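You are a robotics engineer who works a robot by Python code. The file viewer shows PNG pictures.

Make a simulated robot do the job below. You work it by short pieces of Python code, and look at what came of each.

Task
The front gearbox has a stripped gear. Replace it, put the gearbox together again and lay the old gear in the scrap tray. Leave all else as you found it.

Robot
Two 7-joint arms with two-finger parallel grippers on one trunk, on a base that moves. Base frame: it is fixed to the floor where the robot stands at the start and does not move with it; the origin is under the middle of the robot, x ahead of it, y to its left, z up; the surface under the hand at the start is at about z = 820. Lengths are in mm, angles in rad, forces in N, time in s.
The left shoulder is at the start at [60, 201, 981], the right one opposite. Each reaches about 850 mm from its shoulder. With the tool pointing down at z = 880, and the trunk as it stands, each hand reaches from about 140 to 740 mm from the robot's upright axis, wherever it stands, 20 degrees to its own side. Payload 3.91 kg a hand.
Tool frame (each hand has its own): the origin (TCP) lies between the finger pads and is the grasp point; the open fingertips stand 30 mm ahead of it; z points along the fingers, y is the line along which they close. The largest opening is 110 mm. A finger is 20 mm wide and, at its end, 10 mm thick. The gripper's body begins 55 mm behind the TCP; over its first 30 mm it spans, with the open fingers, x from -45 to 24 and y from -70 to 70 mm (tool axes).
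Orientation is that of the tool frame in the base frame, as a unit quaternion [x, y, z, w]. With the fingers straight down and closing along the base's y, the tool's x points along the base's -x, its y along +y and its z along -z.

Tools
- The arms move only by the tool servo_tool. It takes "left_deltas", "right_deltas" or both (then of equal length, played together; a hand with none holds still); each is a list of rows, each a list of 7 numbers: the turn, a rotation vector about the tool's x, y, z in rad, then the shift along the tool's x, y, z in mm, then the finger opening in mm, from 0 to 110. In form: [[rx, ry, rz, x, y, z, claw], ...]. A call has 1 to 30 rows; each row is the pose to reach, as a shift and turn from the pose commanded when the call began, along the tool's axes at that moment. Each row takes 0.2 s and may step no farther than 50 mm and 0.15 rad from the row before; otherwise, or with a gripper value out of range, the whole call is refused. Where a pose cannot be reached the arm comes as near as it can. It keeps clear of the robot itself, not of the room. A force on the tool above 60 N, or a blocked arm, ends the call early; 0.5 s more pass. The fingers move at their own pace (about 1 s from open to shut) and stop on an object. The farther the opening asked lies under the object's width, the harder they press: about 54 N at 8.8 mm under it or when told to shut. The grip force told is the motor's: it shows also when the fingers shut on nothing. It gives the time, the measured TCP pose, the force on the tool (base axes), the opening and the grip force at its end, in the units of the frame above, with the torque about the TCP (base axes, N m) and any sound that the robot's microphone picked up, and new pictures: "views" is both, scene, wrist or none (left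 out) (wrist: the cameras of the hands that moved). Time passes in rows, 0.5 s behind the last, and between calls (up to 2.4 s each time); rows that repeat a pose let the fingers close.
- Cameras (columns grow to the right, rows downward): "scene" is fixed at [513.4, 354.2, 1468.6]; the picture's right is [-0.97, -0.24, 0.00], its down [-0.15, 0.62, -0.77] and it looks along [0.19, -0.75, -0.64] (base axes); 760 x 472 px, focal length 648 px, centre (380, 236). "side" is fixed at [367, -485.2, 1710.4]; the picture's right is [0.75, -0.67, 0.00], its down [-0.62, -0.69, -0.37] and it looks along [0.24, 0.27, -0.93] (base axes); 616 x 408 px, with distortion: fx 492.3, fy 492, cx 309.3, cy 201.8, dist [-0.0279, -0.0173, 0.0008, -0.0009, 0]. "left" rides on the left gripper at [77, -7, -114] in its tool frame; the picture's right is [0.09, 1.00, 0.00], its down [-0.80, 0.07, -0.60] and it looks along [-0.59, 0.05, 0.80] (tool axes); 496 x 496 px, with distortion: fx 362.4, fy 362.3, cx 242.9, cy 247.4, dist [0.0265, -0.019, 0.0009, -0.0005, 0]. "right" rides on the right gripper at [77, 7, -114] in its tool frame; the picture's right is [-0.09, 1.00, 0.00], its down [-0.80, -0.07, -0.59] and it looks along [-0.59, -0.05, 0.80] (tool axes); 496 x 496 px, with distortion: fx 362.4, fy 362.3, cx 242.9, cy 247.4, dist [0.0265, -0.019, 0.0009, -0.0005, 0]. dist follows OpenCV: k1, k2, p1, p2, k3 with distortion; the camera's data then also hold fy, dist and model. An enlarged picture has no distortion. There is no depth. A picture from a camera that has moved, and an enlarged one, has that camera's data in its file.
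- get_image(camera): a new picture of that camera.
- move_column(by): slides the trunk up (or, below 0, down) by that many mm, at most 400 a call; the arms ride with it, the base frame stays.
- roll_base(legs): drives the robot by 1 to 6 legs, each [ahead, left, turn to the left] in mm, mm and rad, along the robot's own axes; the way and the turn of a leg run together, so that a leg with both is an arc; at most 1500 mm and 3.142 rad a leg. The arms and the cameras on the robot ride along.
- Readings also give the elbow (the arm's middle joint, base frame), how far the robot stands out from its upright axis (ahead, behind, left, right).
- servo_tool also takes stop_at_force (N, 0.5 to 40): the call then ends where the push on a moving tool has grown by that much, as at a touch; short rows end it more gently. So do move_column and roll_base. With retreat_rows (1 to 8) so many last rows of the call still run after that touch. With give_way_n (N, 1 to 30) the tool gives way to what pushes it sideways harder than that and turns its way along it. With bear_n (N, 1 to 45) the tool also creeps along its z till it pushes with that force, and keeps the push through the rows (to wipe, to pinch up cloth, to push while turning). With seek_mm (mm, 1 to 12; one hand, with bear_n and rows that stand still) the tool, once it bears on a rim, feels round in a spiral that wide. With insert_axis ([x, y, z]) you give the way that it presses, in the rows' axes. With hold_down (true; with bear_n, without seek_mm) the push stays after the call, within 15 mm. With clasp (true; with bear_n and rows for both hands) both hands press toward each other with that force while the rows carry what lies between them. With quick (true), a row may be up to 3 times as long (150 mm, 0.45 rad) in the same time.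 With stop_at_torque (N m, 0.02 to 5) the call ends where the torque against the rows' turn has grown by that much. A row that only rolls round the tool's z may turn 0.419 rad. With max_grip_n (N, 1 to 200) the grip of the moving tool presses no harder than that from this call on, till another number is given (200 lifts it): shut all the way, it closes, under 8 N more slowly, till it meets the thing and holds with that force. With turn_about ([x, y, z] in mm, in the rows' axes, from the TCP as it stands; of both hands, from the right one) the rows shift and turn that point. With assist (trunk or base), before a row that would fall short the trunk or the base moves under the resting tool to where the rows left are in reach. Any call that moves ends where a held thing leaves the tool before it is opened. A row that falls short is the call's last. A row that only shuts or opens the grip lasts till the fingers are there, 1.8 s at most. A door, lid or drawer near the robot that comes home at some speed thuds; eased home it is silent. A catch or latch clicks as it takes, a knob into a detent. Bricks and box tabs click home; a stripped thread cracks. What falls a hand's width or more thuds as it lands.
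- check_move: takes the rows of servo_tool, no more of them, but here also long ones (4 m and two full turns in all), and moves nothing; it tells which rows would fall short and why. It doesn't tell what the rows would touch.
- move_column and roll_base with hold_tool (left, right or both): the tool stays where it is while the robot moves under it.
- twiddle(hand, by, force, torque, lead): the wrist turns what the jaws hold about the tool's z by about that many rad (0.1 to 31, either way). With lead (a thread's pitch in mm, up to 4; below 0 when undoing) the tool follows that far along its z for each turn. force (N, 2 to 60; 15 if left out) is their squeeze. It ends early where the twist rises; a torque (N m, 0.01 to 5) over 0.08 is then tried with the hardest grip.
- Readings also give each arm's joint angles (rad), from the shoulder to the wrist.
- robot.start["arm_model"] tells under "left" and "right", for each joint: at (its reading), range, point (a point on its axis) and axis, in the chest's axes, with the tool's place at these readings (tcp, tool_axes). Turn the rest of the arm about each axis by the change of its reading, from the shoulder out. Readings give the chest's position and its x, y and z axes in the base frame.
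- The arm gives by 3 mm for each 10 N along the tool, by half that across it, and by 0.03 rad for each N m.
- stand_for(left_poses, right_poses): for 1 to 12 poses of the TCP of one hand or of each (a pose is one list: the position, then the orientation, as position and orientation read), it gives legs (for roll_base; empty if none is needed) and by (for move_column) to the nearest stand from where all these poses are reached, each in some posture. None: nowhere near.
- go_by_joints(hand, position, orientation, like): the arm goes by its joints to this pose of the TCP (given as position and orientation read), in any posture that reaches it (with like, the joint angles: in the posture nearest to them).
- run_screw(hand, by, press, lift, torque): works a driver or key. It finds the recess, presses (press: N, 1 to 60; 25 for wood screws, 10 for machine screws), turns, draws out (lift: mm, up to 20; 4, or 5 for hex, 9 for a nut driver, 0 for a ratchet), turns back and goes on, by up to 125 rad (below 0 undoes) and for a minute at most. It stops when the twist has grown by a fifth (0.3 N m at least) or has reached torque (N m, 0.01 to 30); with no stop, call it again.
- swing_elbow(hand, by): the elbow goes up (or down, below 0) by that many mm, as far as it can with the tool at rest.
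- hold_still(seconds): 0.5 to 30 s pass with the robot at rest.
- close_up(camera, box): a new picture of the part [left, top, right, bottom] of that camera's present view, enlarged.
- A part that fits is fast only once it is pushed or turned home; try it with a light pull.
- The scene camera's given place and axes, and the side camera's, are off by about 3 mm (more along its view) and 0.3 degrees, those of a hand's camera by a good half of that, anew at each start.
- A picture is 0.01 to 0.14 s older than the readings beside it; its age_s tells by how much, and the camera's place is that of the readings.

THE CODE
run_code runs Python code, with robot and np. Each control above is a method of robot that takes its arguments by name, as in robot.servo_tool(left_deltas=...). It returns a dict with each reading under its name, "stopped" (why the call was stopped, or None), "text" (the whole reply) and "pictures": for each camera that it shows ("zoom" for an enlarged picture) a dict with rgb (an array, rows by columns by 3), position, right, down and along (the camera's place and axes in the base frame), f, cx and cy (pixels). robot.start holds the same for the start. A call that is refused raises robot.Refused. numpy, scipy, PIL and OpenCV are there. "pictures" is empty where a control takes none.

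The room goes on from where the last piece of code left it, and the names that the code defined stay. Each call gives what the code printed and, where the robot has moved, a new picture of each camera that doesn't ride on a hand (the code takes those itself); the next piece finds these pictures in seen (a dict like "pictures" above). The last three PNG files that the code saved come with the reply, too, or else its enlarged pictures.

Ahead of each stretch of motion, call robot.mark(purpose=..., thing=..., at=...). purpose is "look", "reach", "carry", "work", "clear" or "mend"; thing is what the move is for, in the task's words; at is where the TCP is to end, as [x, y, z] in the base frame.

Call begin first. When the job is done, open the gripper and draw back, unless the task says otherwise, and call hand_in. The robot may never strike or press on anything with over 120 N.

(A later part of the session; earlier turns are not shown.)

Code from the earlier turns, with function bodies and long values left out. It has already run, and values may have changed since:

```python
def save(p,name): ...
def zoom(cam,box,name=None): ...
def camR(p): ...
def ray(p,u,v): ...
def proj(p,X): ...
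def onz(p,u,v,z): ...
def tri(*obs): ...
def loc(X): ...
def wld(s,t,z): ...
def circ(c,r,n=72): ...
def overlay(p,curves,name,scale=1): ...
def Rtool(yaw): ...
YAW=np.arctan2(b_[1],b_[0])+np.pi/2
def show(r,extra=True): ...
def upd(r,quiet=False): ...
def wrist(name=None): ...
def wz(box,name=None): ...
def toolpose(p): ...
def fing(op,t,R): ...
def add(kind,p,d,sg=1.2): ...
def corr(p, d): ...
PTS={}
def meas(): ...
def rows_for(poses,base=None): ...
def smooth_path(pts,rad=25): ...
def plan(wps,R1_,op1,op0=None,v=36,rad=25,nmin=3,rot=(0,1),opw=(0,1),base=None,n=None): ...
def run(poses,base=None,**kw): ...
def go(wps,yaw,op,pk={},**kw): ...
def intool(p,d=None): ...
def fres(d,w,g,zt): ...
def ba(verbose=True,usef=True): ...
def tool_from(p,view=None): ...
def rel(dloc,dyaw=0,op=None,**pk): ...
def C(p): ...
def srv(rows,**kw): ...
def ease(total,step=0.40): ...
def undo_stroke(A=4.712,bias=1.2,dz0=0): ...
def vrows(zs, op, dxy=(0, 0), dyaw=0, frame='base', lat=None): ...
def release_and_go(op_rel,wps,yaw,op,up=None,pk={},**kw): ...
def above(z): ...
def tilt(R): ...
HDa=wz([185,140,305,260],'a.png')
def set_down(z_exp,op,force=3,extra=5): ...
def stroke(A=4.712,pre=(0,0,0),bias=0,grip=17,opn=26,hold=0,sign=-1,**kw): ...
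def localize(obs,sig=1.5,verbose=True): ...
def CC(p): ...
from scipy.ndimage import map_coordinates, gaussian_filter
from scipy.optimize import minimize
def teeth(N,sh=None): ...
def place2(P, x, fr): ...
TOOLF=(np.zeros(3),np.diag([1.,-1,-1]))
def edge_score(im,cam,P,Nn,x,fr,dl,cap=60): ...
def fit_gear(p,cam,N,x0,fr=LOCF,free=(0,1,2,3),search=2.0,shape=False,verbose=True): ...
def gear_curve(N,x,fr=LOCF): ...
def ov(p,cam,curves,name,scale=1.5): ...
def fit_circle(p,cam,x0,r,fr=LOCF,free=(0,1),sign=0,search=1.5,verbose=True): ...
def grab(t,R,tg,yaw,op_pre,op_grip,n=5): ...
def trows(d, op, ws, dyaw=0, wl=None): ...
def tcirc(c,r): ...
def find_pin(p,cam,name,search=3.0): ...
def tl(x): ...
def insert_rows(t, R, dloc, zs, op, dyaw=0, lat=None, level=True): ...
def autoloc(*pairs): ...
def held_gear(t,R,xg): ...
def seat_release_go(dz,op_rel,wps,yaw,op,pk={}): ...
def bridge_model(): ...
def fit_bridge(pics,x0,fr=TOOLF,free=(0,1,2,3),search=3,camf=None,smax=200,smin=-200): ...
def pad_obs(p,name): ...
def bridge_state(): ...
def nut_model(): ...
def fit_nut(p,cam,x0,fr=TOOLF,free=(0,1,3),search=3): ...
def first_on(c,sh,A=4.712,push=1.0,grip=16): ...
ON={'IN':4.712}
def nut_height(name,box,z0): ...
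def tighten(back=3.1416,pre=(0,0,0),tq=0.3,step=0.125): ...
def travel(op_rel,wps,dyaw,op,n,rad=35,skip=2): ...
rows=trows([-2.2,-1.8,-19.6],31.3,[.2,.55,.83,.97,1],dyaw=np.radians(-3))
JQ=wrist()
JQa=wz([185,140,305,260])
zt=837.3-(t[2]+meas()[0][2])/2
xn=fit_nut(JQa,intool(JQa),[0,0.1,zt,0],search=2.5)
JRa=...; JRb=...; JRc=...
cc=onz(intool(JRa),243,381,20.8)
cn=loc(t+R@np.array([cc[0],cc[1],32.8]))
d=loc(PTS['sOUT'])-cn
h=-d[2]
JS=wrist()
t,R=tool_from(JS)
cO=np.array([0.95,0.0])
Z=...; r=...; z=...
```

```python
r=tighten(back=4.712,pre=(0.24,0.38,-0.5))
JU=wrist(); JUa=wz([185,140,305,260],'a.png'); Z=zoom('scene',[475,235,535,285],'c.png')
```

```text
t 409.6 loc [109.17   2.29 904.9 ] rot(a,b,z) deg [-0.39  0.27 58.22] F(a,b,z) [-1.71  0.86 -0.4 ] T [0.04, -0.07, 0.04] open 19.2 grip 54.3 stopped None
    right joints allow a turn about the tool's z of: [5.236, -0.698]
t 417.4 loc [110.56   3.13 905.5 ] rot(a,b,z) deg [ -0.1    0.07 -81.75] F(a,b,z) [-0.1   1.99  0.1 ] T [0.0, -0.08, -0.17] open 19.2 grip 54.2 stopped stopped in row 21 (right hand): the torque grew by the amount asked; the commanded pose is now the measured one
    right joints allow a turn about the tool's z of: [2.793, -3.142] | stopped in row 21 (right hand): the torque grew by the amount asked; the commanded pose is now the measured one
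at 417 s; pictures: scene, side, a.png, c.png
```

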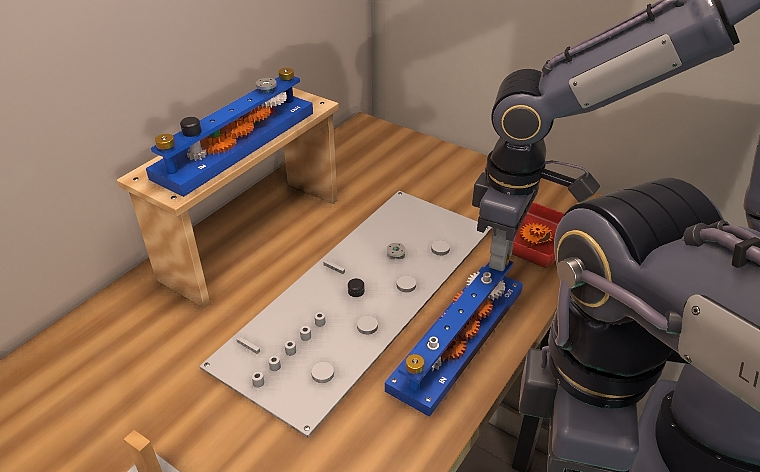

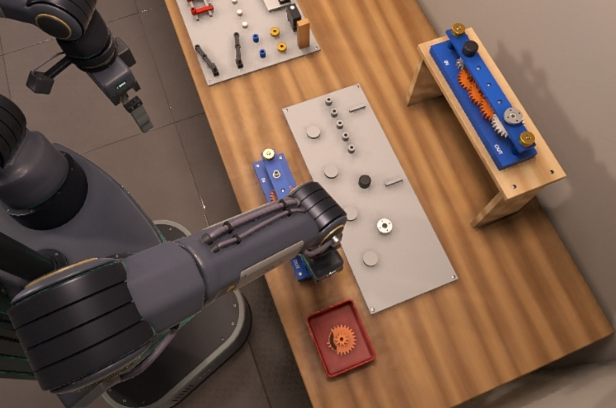

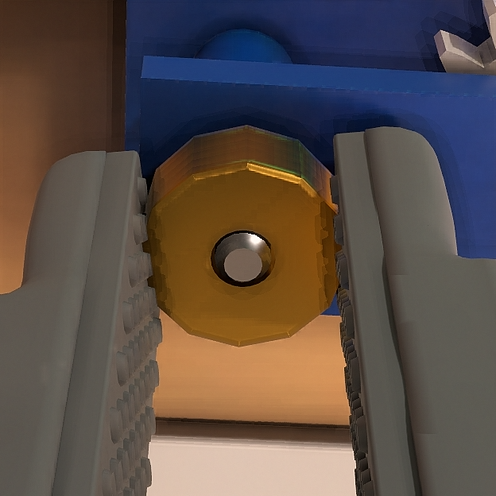

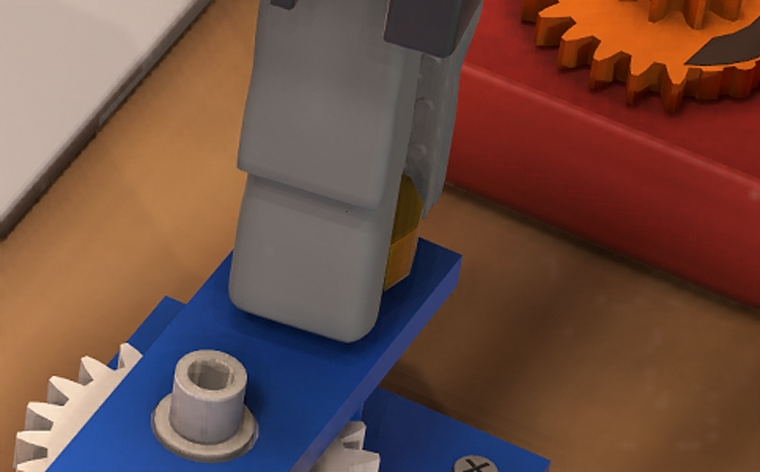

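```python
robot.mark(purpose='reach',thing='output flange',at=list(wld(86.6,158.8,858.6)))
r=release_and_go(28,[above(935),wld(86.6,158.8,925),wld(86.6,158.8,874)],YAW,38,pk=dict(rad=[25,35],rot=(0.1,1)))
JV=wrist('c.png'); JVa=wz([185,130,305,250]); t,R=tool_from(JV); print(loc(t),tilt(R))
def flange_pose(p,x0,search=3):
    # four bolt holes on a 10 mm radius and the rim give centre and height
    rgb=np.asarray(p['rgb']).astype(float); cam=intool(p); im=gaussian_filter(rgb,(1,1,0))
    th=np.linspace(0,2*np.pi,72,endpoint=False); n=np.c_[np.cos(th),np.sin(th)]; m=n[::4]
    P=np.vstack([n*14,n*5.4]+[m*1.25+10.03*np.array([np.cos(k),np.sin(k)]) for k in np.arange(4)*np.pi/2]); N=np.vstack([n,-n]+[-m]*4)
    def sc(y,dl):
        uv=proj(cam,np.vstack([place2(P-N*dl,y,TOOLF),place2(P+N*dl,y,TOOLF)])); k=len(P)
        v=map_coordinates(im.sum(2),[uv[:,1],uv[:,0]],order=1,mode='nearest'); return np.mean(np.tanh((v[:k]-v[k:])/150))
    g=np.arange(-search,search+.01,0.5); x=max((np.array([x0[0]+dx,x0[1]+dy,x0[2],ph]) for dx in g for dy in g for ph in x0[3]+np.arange(-8,9,4)),key=lambda y:sc(y,0.5))
    s=minimize(lambda y:-sc(y,0.2),x,method='Nelder-Mead',options=dict(initial_simplex=np.vstack([x,x+np.diag([.2,.2,.6,1.5])]),xatol=.005,fatol=1e-5))
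    print('flange',s.x,round(-s.fun,2)); return s.x
xf0=flange_pose(HDa,[0,0,-21.5,5],search=1)
xf=flange_pose(JVa,[0,0,-37,5],search=4); ov(JVa,intool(JVa),[tcirc(xf,14),tcirc(xf,5.4)],'a.png')
z,Z=nut_height('sOUT',[430,245,540,335],883.4); save(Z,'b.png')
```

```text
t 422.1 loc [ 84.02 158.32 876.1 ] rot(a,b,z) deg [0.  0.  0.8] F(a,b,z) [ 1.11 -0.12  0.2 ] T [0.01, -0.01, 0.02] open 37.3 grip 0.0 stopped None
    right joints allow a turn about the tool's z of: [5.236, -1.92]
[ 83.89 157.86 875.13] [ 0.03 -0.06  0.81]
flange [ -0.69   0.15 -22.94   4.78] 0.93
flange [  3.13   1.03 -39.61   4.22] 0.98
nut [110.16   2.7  883.4    0.98] score 0.6
nut top z 883.35
at 422 s; pictures: scene, side, c.png, a.png, b.png
```

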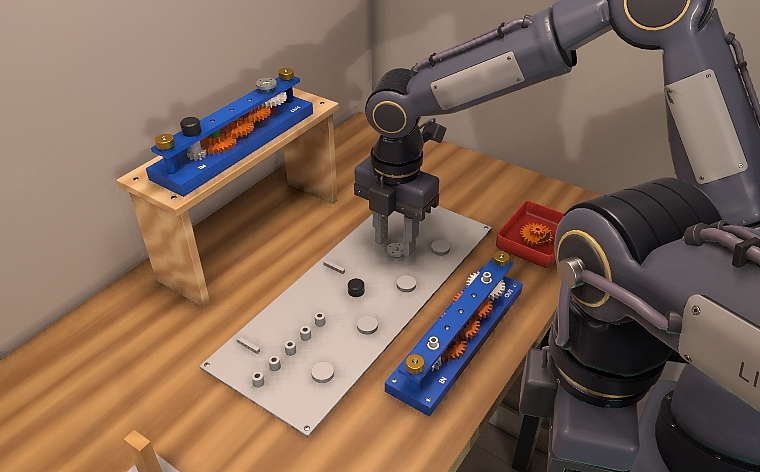

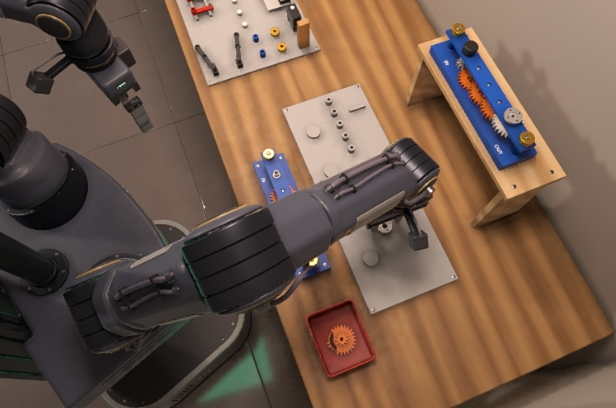

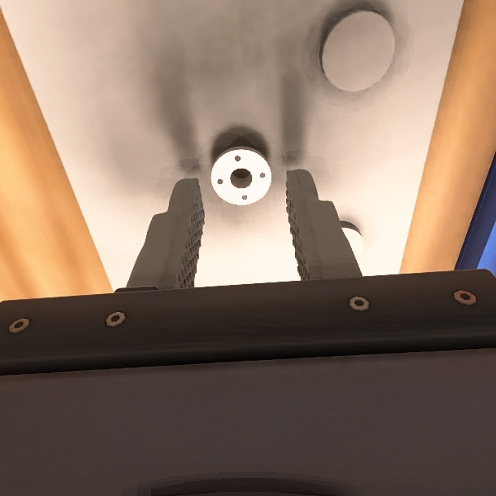

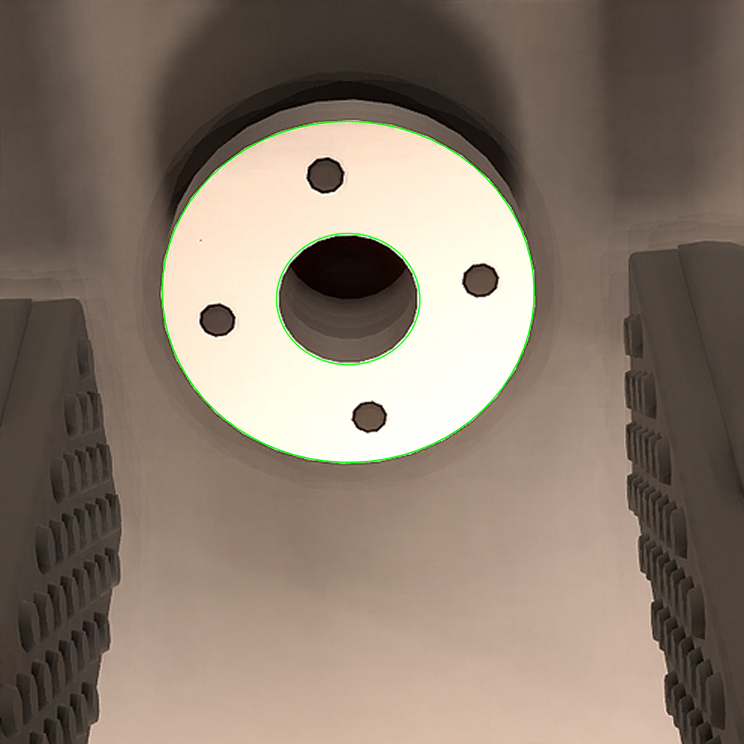

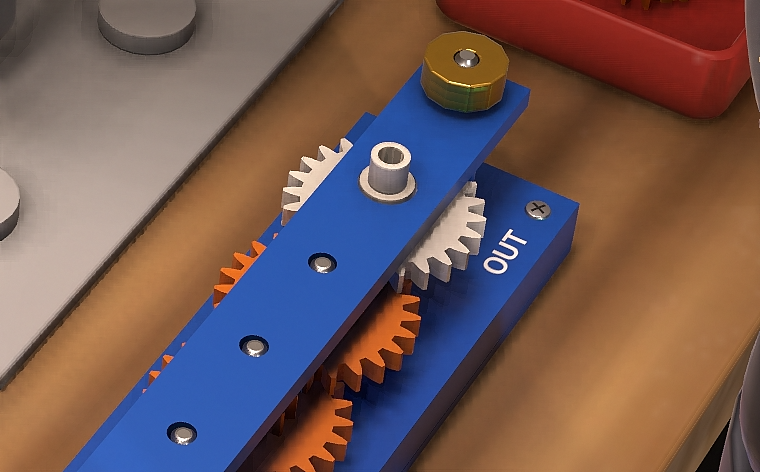

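```python
HUB={}
Zs=zoom('scene',[460,250,520,300]); Zi=zoom('scene',[405,320,465,370]); Zd=zoom('side',[245,145,345,215]); 
for nm,Z_,s_ in (('out',Zs,68.8),('in',Zi,-68.8)):
    c1=fit_circle(Z_,C(Z_),[s_,2.8,881],[4.9,3.4],search=2); HUB[nm]=c1
print('side in',fit_circle(Zd,C(Zd),[-68.8,2.8,881],[4.9,3.4],search=2))
print('hand out',fit_circle(JRc,C(JRc),[68.8,2.8,881],[4.9,3.4],search=2) if False else '')
for nm,Z_ in (('p3',Zs),('p1',Zi)):
    uv,sc=find_pin(Z_,C(Z_),nm); print(nm,loc(onz(C(Z_),*uv,870.75)),sc)
rows=trows([2.6,0.7,-17.0],37.3,[.2,.55,.83,.97,1],dyaw=np.radians(-0.7)); rows.append(rows[-1][:6]+[17])
r=srv(rows)
JW=wrist(); JWa=wz([185,140,305,260]); xf=flange_pose(JWa,[0,0,-22.6,5],search=2.5)
if 25<r['right_opening']<29:
    robot.mark(purpose='carry',thing='output flange',at=list(wld(68.8-xf[0],2.8,905.5)))
    r=go([above(932),wld(68.8-xf[0],2.8,935),wld(68.8-xf[0],2.8,920)],YAW,17,pk=dict(rad=[35,13],v=30))
    JX=wrist('c.png'); JXa=wz([185,130,305,250],'a.png'); JXb=wz([165,25,315,175],'b.png'); JXc=wz([205,205,290,290])
    print(proj(C(JXb),PTS['scrC']),proj(C(JXb),PTS['scrD']))
    t,R=autoloc((JXb,'sOUT'),(JXc,'p3')); xf=flange_pose(JXa,xf,search=0.5); print('flange bottom',loc(t+R@np.array([xf[0],-xf[1],-xf[2]+11])))
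```

```text
circle [4.9, 3.4] [ 68.51   2.78 881.  ] score 53.9
circle [4.9, 3.4] [-69.08   2.68 881.  ] score 53.9
circle [4.9, 3.4] [-68.88   2.71 881.  ] score 48.7
side in [-68.88   2.71 881.  ]
hand out 
p3 [ 34.07   2.72 870.75] 0.8015485988661788
p1 [-34.7    2.71 870.75] 0.9890734998152761
t 423.9 loc [ 86.45 158.69 855.8 ] rot(a,b,z) deg [-0.03  0.16  0.22] F(a,b,z) [ 0.84 -0.54  0.5 ] T [-0.02, -0.02, 0.03] open 26.3 grip 49.6 stopped None
    right joints allow a turn about the tool's z of: [5.236, -1.92]
flange [ -0.11   0.1  -20.99   5.2 ] 0.94
t 426.8 loc [ 67.47   3.08 918.9 ] rot(a,b,z) deg [ 0.07  0.09 -0.35] F(a,b,z) [-0.22  0.02 -0.4 ] T [-0.01, -0.01, 0.01] open 26.3 grip 50.0 stopped None
    right joints allow a turn about the tool's z of: [4.014, -1.92]
[398.8  74.3] [ 71.96 108.21]
TCP [ 67.88   3.58 918.89] tilt [ 0.03 -0.08 -0.23] res [-0.1  0.  -0.1 -0.4] d [-0.23 -0.7  -0.01]
flange [ -0.09   0.11 -20.99   5.24] 0.92
flange bottom [ 67.83   3.7  886.9 ]
at 427 s; pictures: scene, side, c.png, a.png, b.png
```

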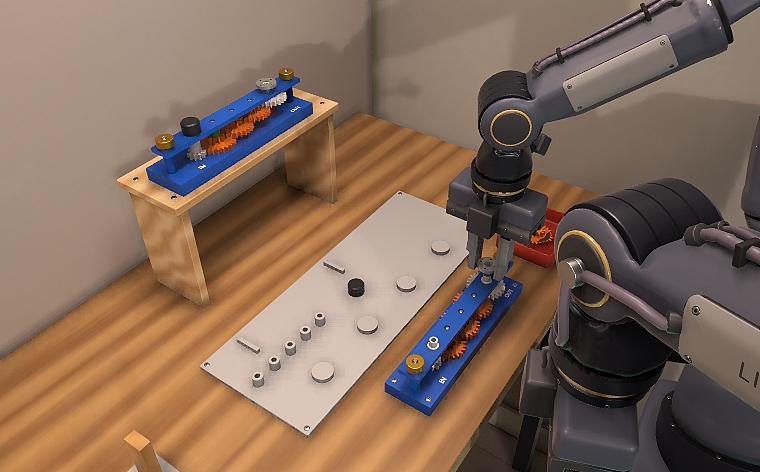

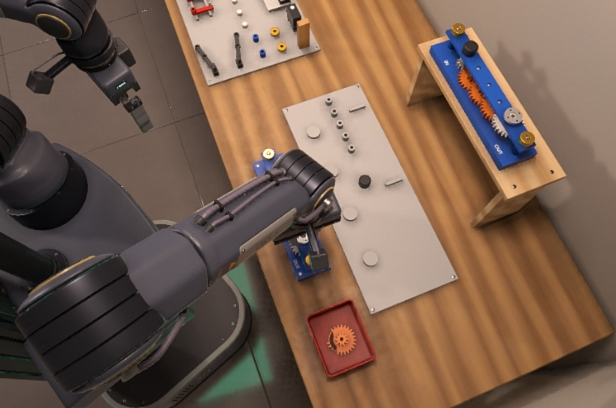

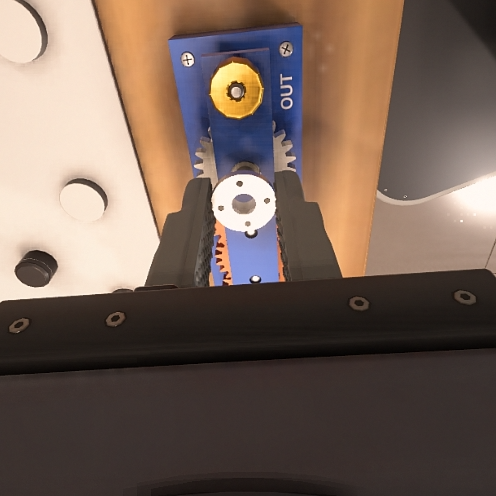

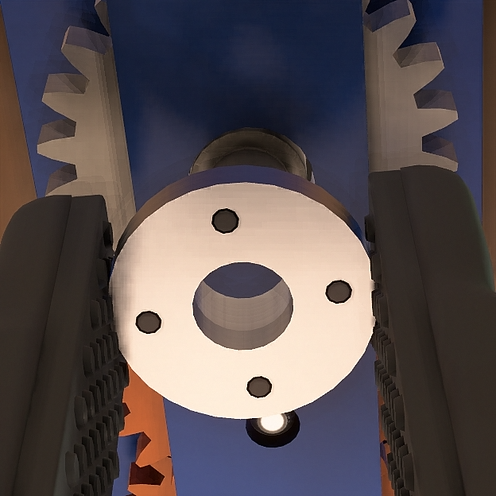

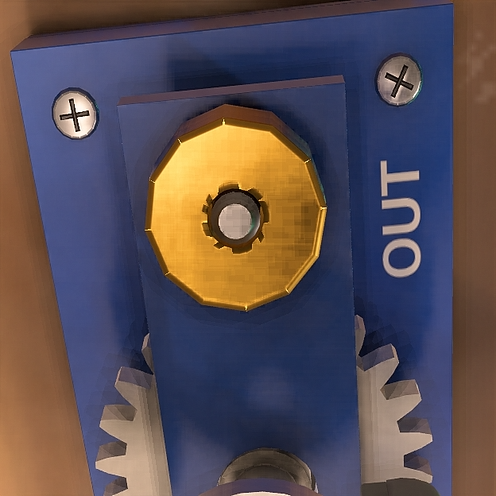

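```python
import inspect
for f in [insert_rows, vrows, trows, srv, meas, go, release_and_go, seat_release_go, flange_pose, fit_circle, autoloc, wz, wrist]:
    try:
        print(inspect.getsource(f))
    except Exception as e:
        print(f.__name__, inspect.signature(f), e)
print(loc(t), xf)
p=wz([150,100,340,290],'f_hover')
```

```text
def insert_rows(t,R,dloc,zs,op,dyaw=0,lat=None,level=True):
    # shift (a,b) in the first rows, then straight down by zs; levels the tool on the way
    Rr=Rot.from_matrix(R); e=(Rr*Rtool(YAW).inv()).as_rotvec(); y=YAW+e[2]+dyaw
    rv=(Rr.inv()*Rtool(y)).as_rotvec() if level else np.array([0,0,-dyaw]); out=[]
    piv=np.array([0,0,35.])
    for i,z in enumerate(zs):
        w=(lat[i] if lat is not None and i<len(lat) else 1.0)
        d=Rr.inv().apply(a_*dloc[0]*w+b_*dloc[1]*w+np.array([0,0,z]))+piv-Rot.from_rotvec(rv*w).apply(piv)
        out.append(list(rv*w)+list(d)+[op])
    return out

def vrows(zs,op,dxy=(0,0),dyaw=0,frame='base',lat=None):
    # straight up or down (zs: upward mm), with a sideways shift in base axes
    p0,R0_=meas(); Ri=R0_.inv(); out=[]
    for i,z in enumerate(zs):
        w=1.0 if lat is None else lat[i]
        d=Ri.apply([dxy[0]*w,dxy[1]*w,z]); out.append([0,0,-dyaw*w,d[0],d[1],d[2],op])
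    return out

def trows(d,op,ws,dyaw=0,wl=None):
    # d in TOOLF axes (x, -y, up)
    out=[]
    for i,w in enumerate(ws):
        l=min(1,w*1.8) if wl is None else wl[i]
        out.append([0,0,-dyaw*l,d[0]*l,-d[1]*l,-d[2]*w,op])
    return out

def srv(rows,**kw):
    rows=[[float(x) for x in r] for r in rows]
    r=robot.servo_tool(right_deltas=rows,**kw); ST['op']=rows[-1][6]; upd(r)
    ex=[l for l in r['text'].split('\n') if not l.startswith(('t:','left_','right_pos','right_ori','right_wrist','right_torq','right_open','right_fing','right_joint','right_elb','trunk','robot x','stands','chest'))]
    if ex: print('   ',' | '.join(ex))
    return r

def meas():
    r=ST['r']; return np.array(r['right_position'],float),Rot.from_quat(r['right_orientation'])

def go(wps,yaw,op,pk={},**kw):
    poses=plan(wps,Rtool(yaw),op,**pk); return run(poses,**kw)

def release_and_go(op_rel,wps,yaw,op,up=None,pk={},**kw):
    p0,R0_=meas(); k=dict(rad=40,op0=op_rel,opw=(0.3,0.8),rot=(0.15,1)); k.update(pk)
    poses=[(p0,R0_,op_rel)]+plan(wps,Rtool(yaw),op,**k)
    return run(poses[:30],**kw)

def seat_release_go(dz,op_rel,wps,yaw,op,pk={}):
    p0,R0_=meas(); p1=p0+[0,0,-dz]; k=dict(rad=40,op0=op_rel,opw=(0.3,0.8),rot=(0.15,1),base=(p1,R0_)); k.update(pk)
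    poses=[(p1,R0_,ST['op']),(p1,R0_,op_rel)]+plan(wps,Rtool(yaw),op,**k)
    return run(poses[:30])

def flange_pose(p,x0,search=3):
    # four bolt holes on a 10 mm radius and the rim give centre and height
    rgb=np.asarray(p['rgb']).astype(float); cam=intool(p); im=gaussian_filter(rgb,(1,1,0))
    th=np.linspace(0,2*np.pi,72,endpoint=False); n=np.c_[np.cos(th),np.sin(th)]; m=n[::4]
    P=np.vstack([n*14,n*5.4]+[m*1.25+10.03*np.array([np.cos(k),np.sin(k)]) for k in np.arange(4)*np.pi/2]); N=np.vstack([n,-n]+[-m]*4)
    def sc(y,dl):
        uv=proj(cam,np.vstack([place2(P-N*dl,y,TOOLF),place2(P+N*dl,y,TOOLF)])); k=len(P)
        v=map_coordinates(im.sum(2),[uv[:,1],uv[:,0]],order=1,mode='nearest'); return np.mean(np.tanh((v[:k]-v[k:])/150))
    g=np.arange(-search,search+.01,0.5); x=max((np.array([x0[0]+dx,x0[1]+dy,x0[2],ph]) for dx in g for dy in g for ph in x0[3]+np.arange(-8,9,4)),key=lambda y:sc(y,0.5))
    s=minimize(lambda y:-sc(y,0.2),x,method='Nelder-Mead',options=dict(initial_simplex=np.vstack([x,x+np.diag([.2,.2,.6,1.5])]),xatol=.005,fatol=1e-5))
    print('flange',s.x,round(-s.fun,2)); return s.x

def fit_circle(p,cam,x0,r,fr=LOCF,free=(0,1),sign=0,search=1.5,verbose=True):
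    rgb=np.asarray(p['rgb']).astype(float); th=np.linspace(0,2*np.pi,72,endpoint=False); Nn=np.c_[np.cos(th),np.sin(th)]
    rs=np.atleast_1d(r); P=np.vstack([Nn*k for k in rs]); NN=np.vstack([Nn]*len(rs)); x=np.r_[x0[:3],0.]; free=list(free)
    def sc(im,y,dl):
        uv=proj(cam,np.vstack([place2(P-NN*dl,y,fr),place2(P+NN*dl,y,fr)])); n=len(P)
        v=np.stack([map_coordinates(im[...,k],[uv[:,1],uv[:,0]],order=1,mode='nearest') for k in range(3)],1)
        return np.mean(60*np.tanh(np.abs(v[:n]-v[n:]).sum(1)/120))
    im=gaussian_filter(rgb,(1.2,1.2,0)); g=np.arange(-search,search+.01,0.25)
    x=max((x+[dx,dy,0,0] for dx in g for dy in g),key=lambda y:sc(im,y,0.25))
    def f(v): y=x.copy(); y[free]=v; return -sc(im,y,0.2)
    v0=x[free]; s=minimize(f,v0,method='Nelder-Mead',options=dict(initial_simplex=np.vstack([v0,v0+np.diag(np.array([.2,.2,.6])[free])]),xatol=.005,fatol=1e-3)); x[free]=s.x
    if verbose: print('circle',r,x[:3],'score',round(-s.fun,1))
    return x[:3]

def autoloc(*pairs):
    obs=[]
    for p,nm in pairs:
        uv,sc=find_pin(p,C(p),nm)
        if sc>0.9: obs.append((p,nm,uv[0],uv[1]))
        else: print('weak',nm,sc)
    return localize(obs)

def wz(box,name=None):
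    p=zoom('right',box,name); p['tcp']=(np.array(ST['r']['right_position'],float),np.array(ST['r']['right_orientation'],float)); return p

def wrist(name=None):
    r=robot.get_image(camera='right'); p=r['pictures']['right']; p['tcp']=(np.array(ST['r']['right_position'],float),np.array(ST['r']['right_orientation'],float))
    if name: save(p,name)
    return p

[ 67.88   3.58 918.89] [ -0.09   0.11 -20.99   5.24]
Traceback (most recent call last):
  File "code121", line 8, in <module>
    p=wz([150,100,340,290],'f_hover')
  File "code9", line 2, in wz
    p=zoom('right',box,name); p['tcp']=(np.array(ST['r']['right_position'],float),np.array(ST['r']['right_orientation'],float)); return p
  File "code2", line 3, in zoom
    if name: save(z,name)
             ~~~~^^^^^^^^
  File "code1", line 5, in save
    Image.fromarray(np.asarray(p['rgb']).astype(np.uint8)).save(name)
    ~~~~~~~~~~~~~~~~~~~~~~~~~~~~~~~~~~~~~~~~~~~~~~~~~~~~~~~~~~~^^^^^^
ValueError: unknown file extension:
at 427 s; pictures: 613_zoom.png
```

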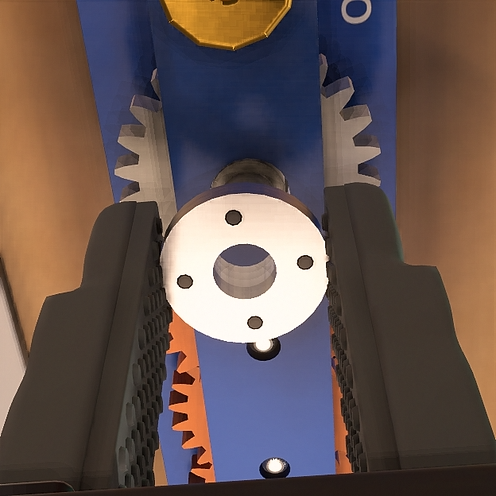

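```python
p=wz([150,100,340,290],'f_hover.png')
pw=wrist('f_w.png')
print(PTS.keys())
print(np.asarray(pw['rgb']).shape)
```

```text
dict_keys(['c1', 'c2', 'c3', 'c4', 'fF', 'fI', 'fN', 'fO', 'p1', 'p2', 'p3', 'pad1', 'pad2', 'pad3', 'sIN', 'sOUT', 'scrA', 'scrB', 'scrC', 'scrD', 'spare', 'brON', 'gF', 'gI', 'gN', 'gO', 'knob', 'p4'])
(496, 496, 3)
at 427 s; pictures: f_hover.png, f_w.png
```

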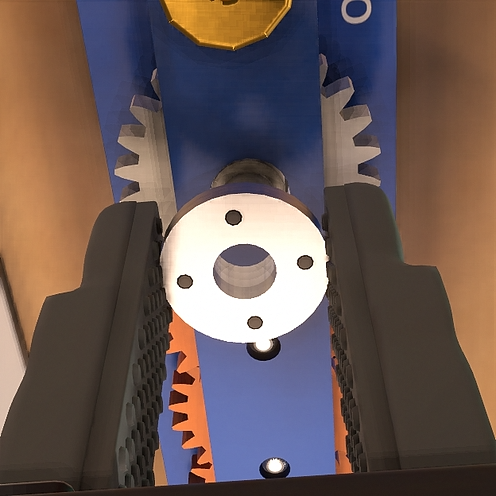

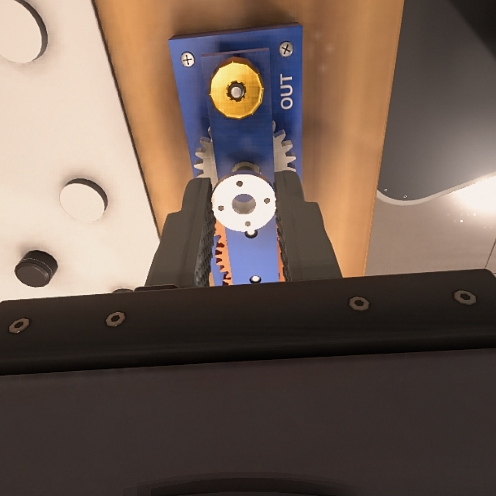

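```python
robot.mark(purpose='carry',thing='output flange',at=[float(v) for v in wld(68.8,2.85,903.9)])
rows=insert_rows(t,R,(0.85,-0.72),[-1.5,-3.5,-6,-8.5,-11,-13,-14.5,-15.5],17,lat=[.6,1],level=False)
r=srv(rows,stop_at_force=12)
print(r['stopped'],loc(np.array(r['right_position'])),r.get('right_wrist_force'),[k for k in r.keys()])
p=wz([150,100,340,290],'f_1.png')
z=zoom('scene',[430,245,540,335],'f_1s.png')
```

```text
t 429.0 loc [ 69.26   3.43 912.3 ] rot(a,b,z) deg [ 0.13  0.19 -0.35] F(a,b,z) [ 0.54 -0.87  2.5 ] T [-0.01, -0.01, 0.03] open 26.3 grip 49.9 stopped stopped in row 8 (right hand): the force on the tool changed by as much as was asked; the commanded pose now lies on the row's line, as far along as the tool got
    right joints allow a turn about the tool's z of: [4.189, -1.92] | stopped in row 8 (right hand): the force on the tool changed by as much as was asked; the commanded pose now lies on the row's line, as far along as the tool got
stopped in row 8 (right hand): the force on the tool changed by as much as was asked; the commanded pose now lies on the row's line, as far along as the tool got [ 69.26   3.43 912.3 ] [-1.0, -0.2, 2.5] ['stopped', 'text', 't', 'left_position', 'left_orientation', 'left_wrist_force', 'left_torque', 'left_opening', 'left_finger_force', 'left_joint angles', 'left_elbow', 'right_position', 'right_orientation', 'right_wrist_force', 'right_torque', 'right_opening', 'right_finger_force', 'right_joint angles', 'right_elbow', "right joints allow a turn about the tool's z of", 'trunk travel left (down, up)', 'robot x, y, heading', 'stands out', 'chest position', 'chest axes', 'stopped in row 8 (right hand)', 'pictures']
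at 429 s; pictures: scene, side, f_1.png, f_1s.png
```

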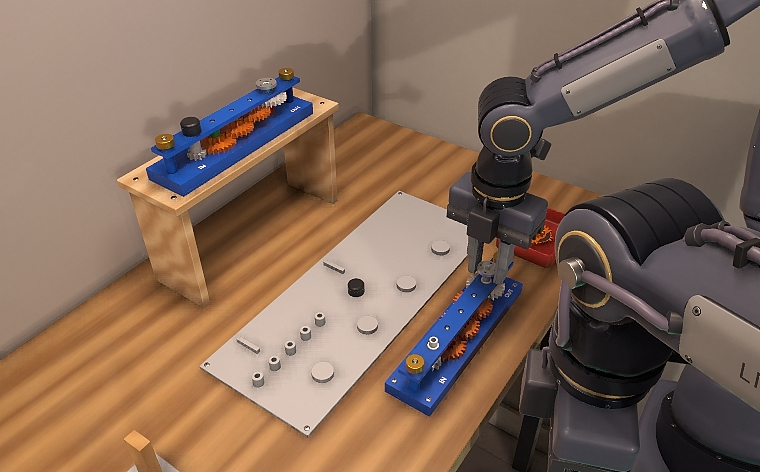

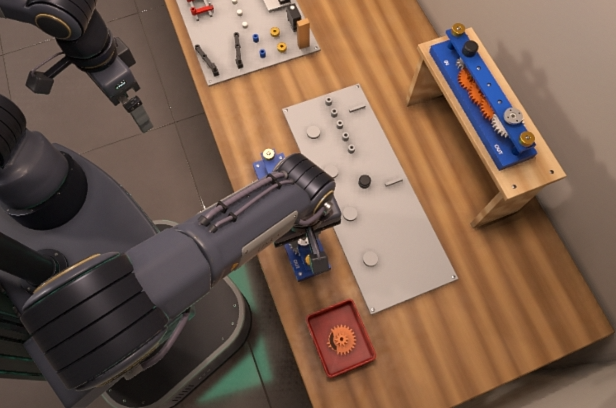

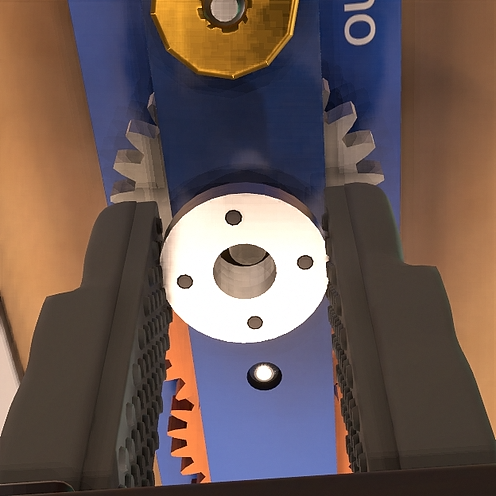

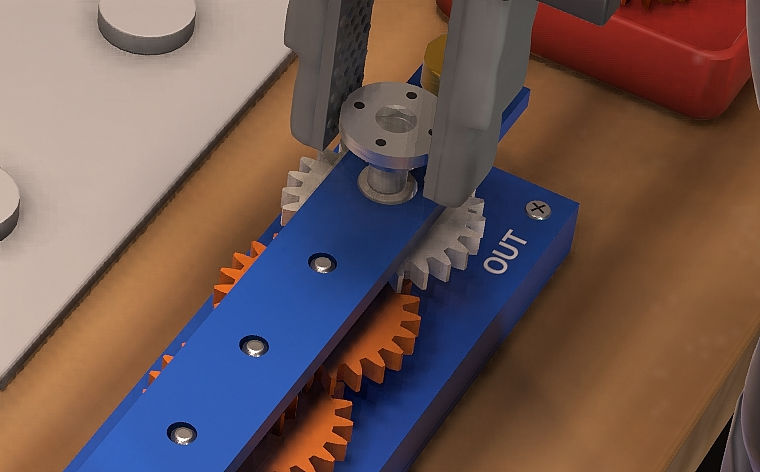

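```python
p=wz([150,100,340,290])
p2=wz([185,220,305,340],'f_2.png')
p3=wz([200,45,290,135])
t,R=autoloc((p,'p3'),(p3,'sOUT'))
pf=wz([185,130,305,250])
xf=flange_pose(pf,xf,search=1)
for zt in (21,32):
    X=t+R@np.array([xf[0],-xf[1],zt]); print(zt,loc(X))
pb=wz([222,180,266,224],'f_3.png')
```

```text
TCP [ 70.     3.47 912.11] tilt [-0.06 -0.06 -0.11] res [ 0.5 -0.3  0.   0.2] d [0.47 0.25 0.19]
flange [ -0.08   0.1  -20.97   5.25] 0.93
21 [ 69.94   3.55 891.11]
32 [ 69.95   3.54 880.11]
at 429 s; pictures: f_2.png, f_3.png
```

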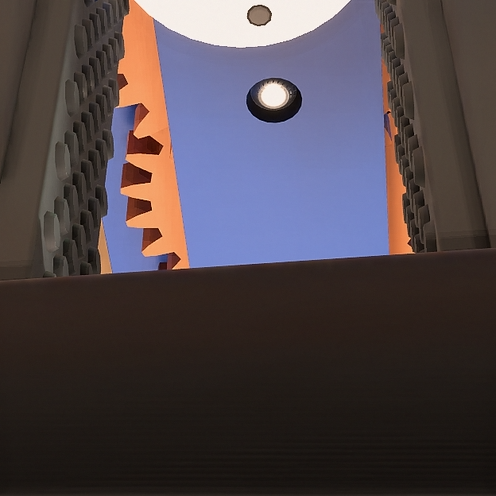

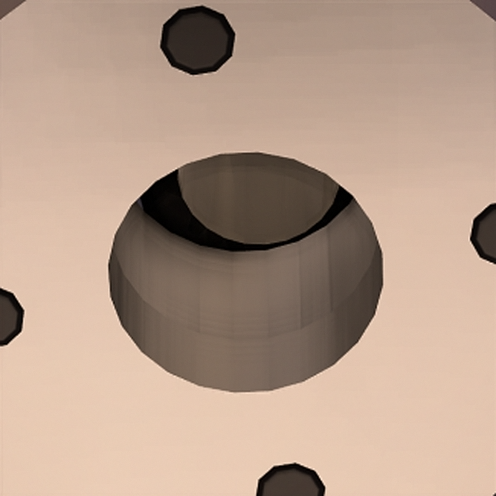

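```python
robot.mark(purpose='carry',thing='output flange',at=[float(v) for v in wld(68.8,2.85,903.9)])
rows=insert_rows(t,R,(-1.1,-0.75),[0.4,0.2,-0.6,-2,-4,-6,-7.5,-8.5],17,lat=[.7,1],level=False)
r=srv(rows,stop_at_force=12)
p=wz([150,100,340,290]); p3=wz([200,45,290,150])
t,R=autoloc((p,'p3'),(p3,'sOUT'))
for zt in (21,32):
    X=t+R@np.array([xf[0],-xf[1],zt]); print(zt,loc(X))
pb=wz([222,180,266,224],'f_3.png')
z=zoom('scene',[430,245,540,335],'f_1s.png')
```

```text
t 430.8 loc [ 68.58   2.96 910.5 ] rot(a,b,z) deg [ 0.16  0.03 -0.35] F(a,b,z) [ 0.03 -0.09  0.7 ] T [-0.01, 0.02, 0.01] open 26.3 grip 50.2 stopped stopped in row 7 (right hand): the force on the tool changed by as much as was asked; the commanded pose now lies on the row's line, as far along as the tool got
    right joints allow a turn about the tool's z of: [4.189, -1.92] | stopped in row 7 (right hand): the force on the tool changed by as much as was asked; the commanded pose now lies on the row's line, as far along as the tool got
TCP [ 69.13   2.96 910.65] tilt [-0.03 -0.09 -0.19] res [ 1.  -0.2 -0.   0.1] d [0.79 0.04 0.05]
21 [ 69.08   3.05 889.65]
32 [ 69.1    3.05 878.65]
at 431 s; pictures: scene, side, f_3.png, f_1s.png
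```

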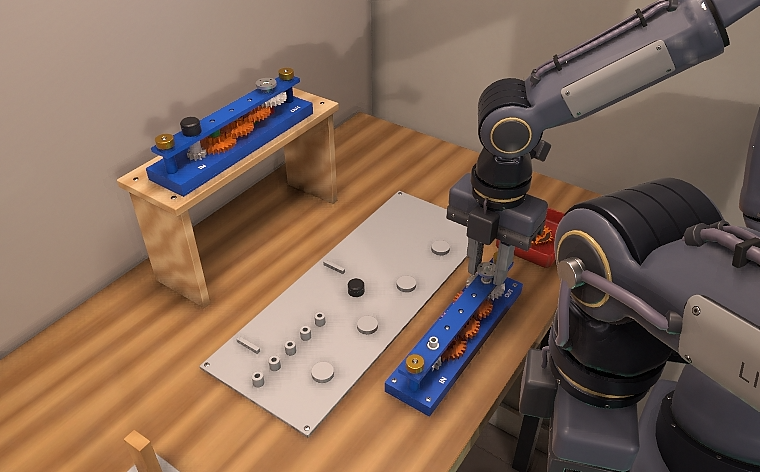

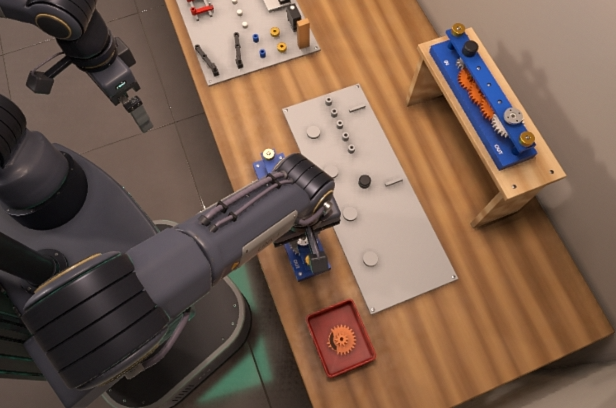

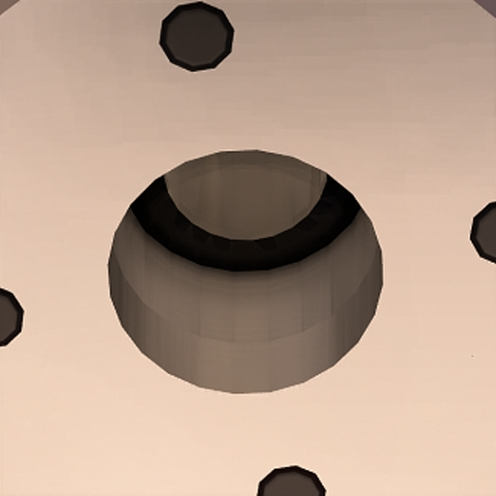

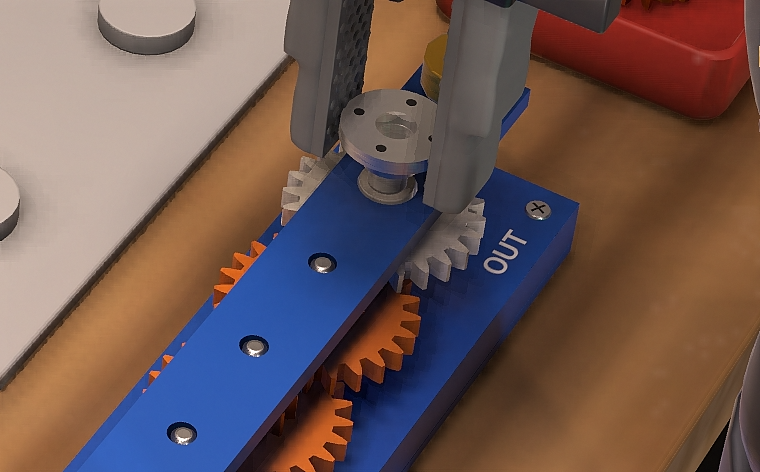

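```python
robot.mark(purpose='work',thing='output flange',at=[float(v) for v in wld(68.8,2.85,903.9)])
rows=insert_rows(t,R,(-0.15,-0.1),[-2,-4,-6,-8,-10,-12,-13.5],17,lat=[1],level=False)
r=srv(rows,stop_at_force=28)
p=wz([150,100,340,290]); p3=wz([200,45,290,150])
t,R=autoloc((p,'p3'),(p3,'sOUT'))
pf=wz([185,130,305,250],'f_3.png')
xf=flange_pose(pf,xf,search=1)
X=t+R@np.array([xf[0],-xf[1],-xf[2]]); print('flange top',loc(X))
z=zoom('scene',[430,245,540,335],'f_1s.png')
```

```text
t 432.8 loc [ 67.44   2.01 902.1 ] rot(a,b,z) deg [ 0.41 -0.01 -0.35] F(a,b,z) [ 1.01  0.16 10.1 ] T [-0.06, -0.02, 0.04] open 26.3 grip 49.4 stopped None
    right joints allow a turn about the tool's z of: [4.189, -1.92] | heard: snap
TCP [ 68.74   2.59 902.98] tilt [ 0.22 -0.04 -0.23] res [ 1.  -0.8 -0.5  0.4] d [-0.18  0.28  0.32]
flange [  0.68   0.04 -19.63   5.26] 0.91
flange top [ 69.44   2.71 883.34]
at 433 s; pictures: scene, side, f_3.png, f_1s.png
```

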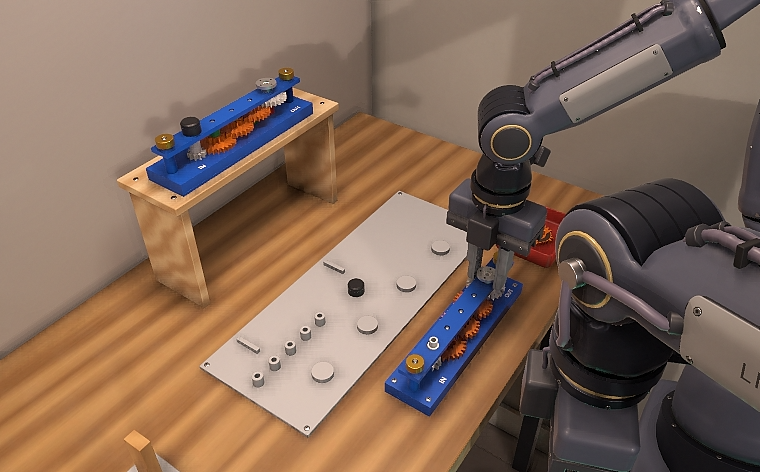

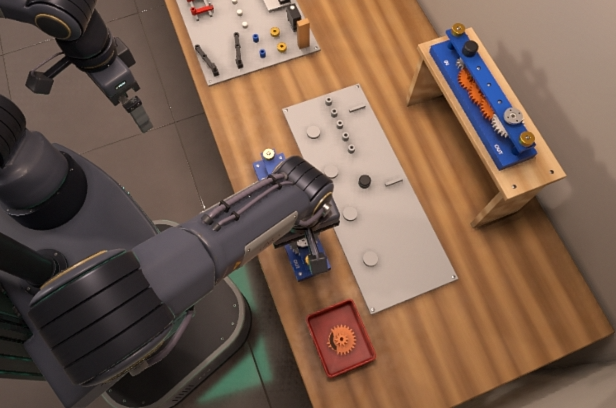

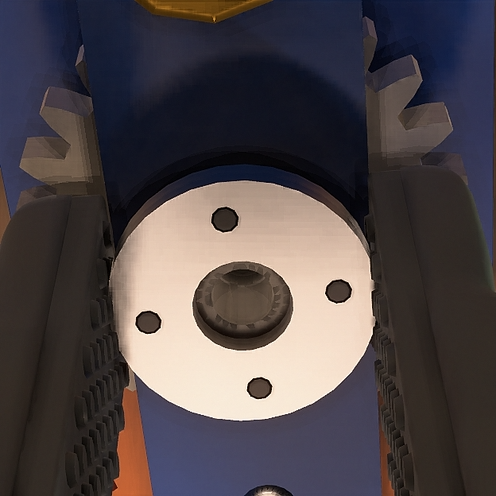

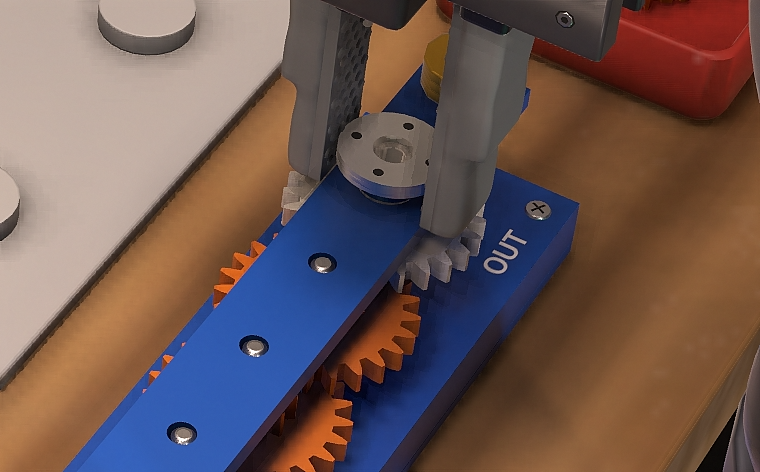

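```python
zk=zoom('scene',[336,272,376,302],'k_s.png')
zk2=zoom('side',[346,166,382,196],'k_d.png')
zi=zoom('scene',[410,325,456,361],'k_i.png')
print(loc(PTS['knob']))
for q in (zk,zk2):
    for zt in (840,841,842):
        fit_circle(q,CC(q),[-8.2,161.6,zt],[11.5],search=3)
```

```text
[-68.48   2.87 886.7 ]
circle [11.5] [ -9.   159.08 840.  ] score 35.7
circle [11.5] [ -9.83 158.44 841.  ] score 36.4
circle [11.5] [-10.65 157.8  842.  ] score 36.9
circle [11.5] [ -9.45 158.   840.  ] score 35.2
circle [11.5] [ -7.74 158.85 841.  ] score 16.1
circle [11.5] [ -7.36 158.61 842.  ] score 16.0
at 433 s; pictures: k_s.png, k_d.png, k_i.png
```

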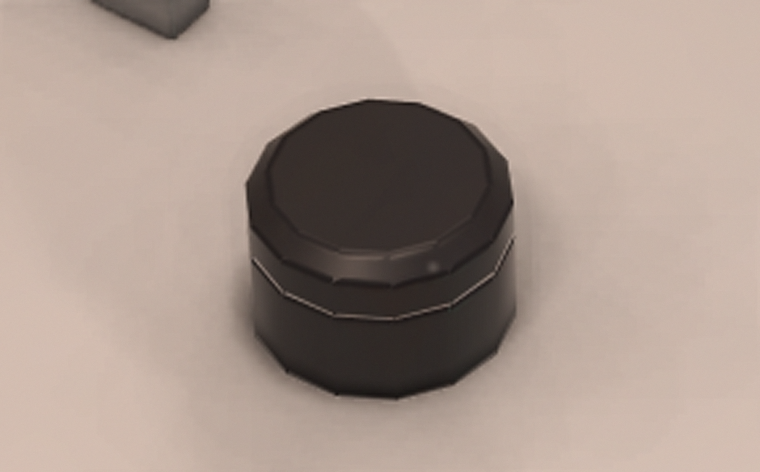

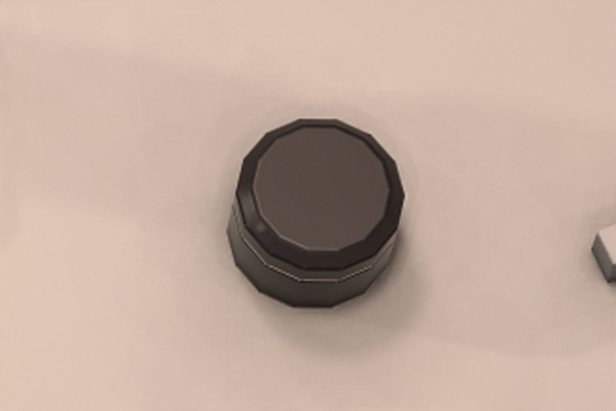

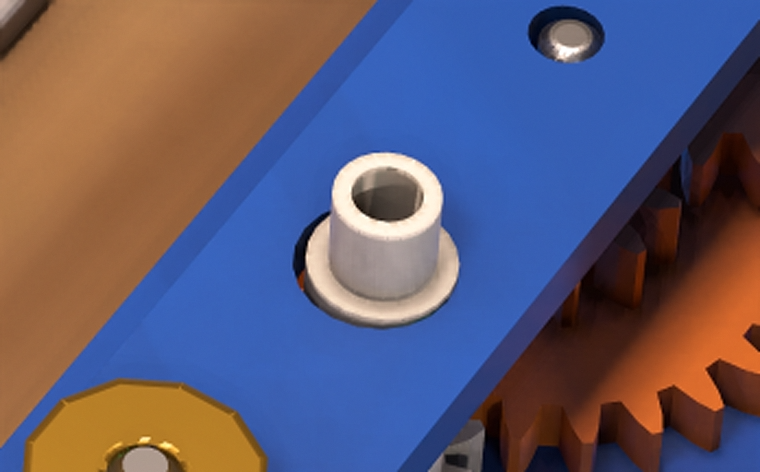

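```python
def ray(cam,u,v):
    X=onz(cam,(u,v),0) if False else None
for zt in (839,840,841,842):
    a=fit_circle(zk,C(zk),[-8.2,161.0,zt],[9.9],search=3,verbose=False); b=fit_circle(zk2,C(zk2),[-8.2,161.0,zt],[9.9],search=3,verbose=False)
    print(a.round(2),b.round(2))
for zt in (880,881):
    fit_circle(zi,C(zi),[-68.8,2.8,zt],[5,3.25],search=2)
```

```text
[ -8.08 163.05 839.  ] [-11.42 162.68 839.  ]
[ -9.01 162.36 840.  ] [-11.05 162.39 840.  ]
[ -9.88 161.72 841.  ] [-10.67 162.12 841.  ]
[-10.72 161.08 842.  ] [-10.31 161.84 842.  ]
circle [5, 3.25] [-68.3    3.08 880.  ] score 56.3
circle [5, 3.25] [-69.09   2.68 881.  ] score 56.4
at 433 s; pictures: none, as the robot has not moved
```

```python
import cv2
def ray(p,u,v):
    x=(u-p['cx'])/p['f']; y=(v-p['cy'])/p.get('fy',p['f'])
    if p.get('dist') is not None:
        x,y=cv2.undistortPoints(np.array([[[x,y]]],float),np.eye(3),np.array(p['dist'],float))[0,0]
    d=np.array(p['along'])+x*np.array(p['right'])+y*np.array(p['down'])
    return np.array(p['position'],float),d/np.linalg.norm(d)
KN=np.array([-10.4,161.6,841.6])
robot.mark(purpose='reach',thing='input knob',at=[float(v) for v in wld(KN[0],KN[1],878)])
p0,_=meas(); l0=loc(p0)
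r=release_and_go(38,[wld(l0[0],l0[1],930),wld(KN[0],KN[1],918),wld(KN[0],KN[1],878)],YAW,40,pk=dict(rad=30,v=36))
pk_=wz([185,115,305,235],'k_h.png')
pw=wrist('k_w.png')
z=zoom('scene',[430,245,540,335],'f_1s.png')
```

```text
t 436.5 loc [ -9.7  159.27 872.8 ] rot(a,b,z) deg [-0.32 -0.06  0.22] F(a,b,z) [ 0.2   0.61 -0.3 ] T [-0.02, -0.03, 0.0] open 39.7 grip 0.0 stopped None
    right joints allow a turn about the tool's z of: [4.887, -2.269]
at 436 s; pictures: scene, side, k_h.png, k_w.png, f_1s.png
```

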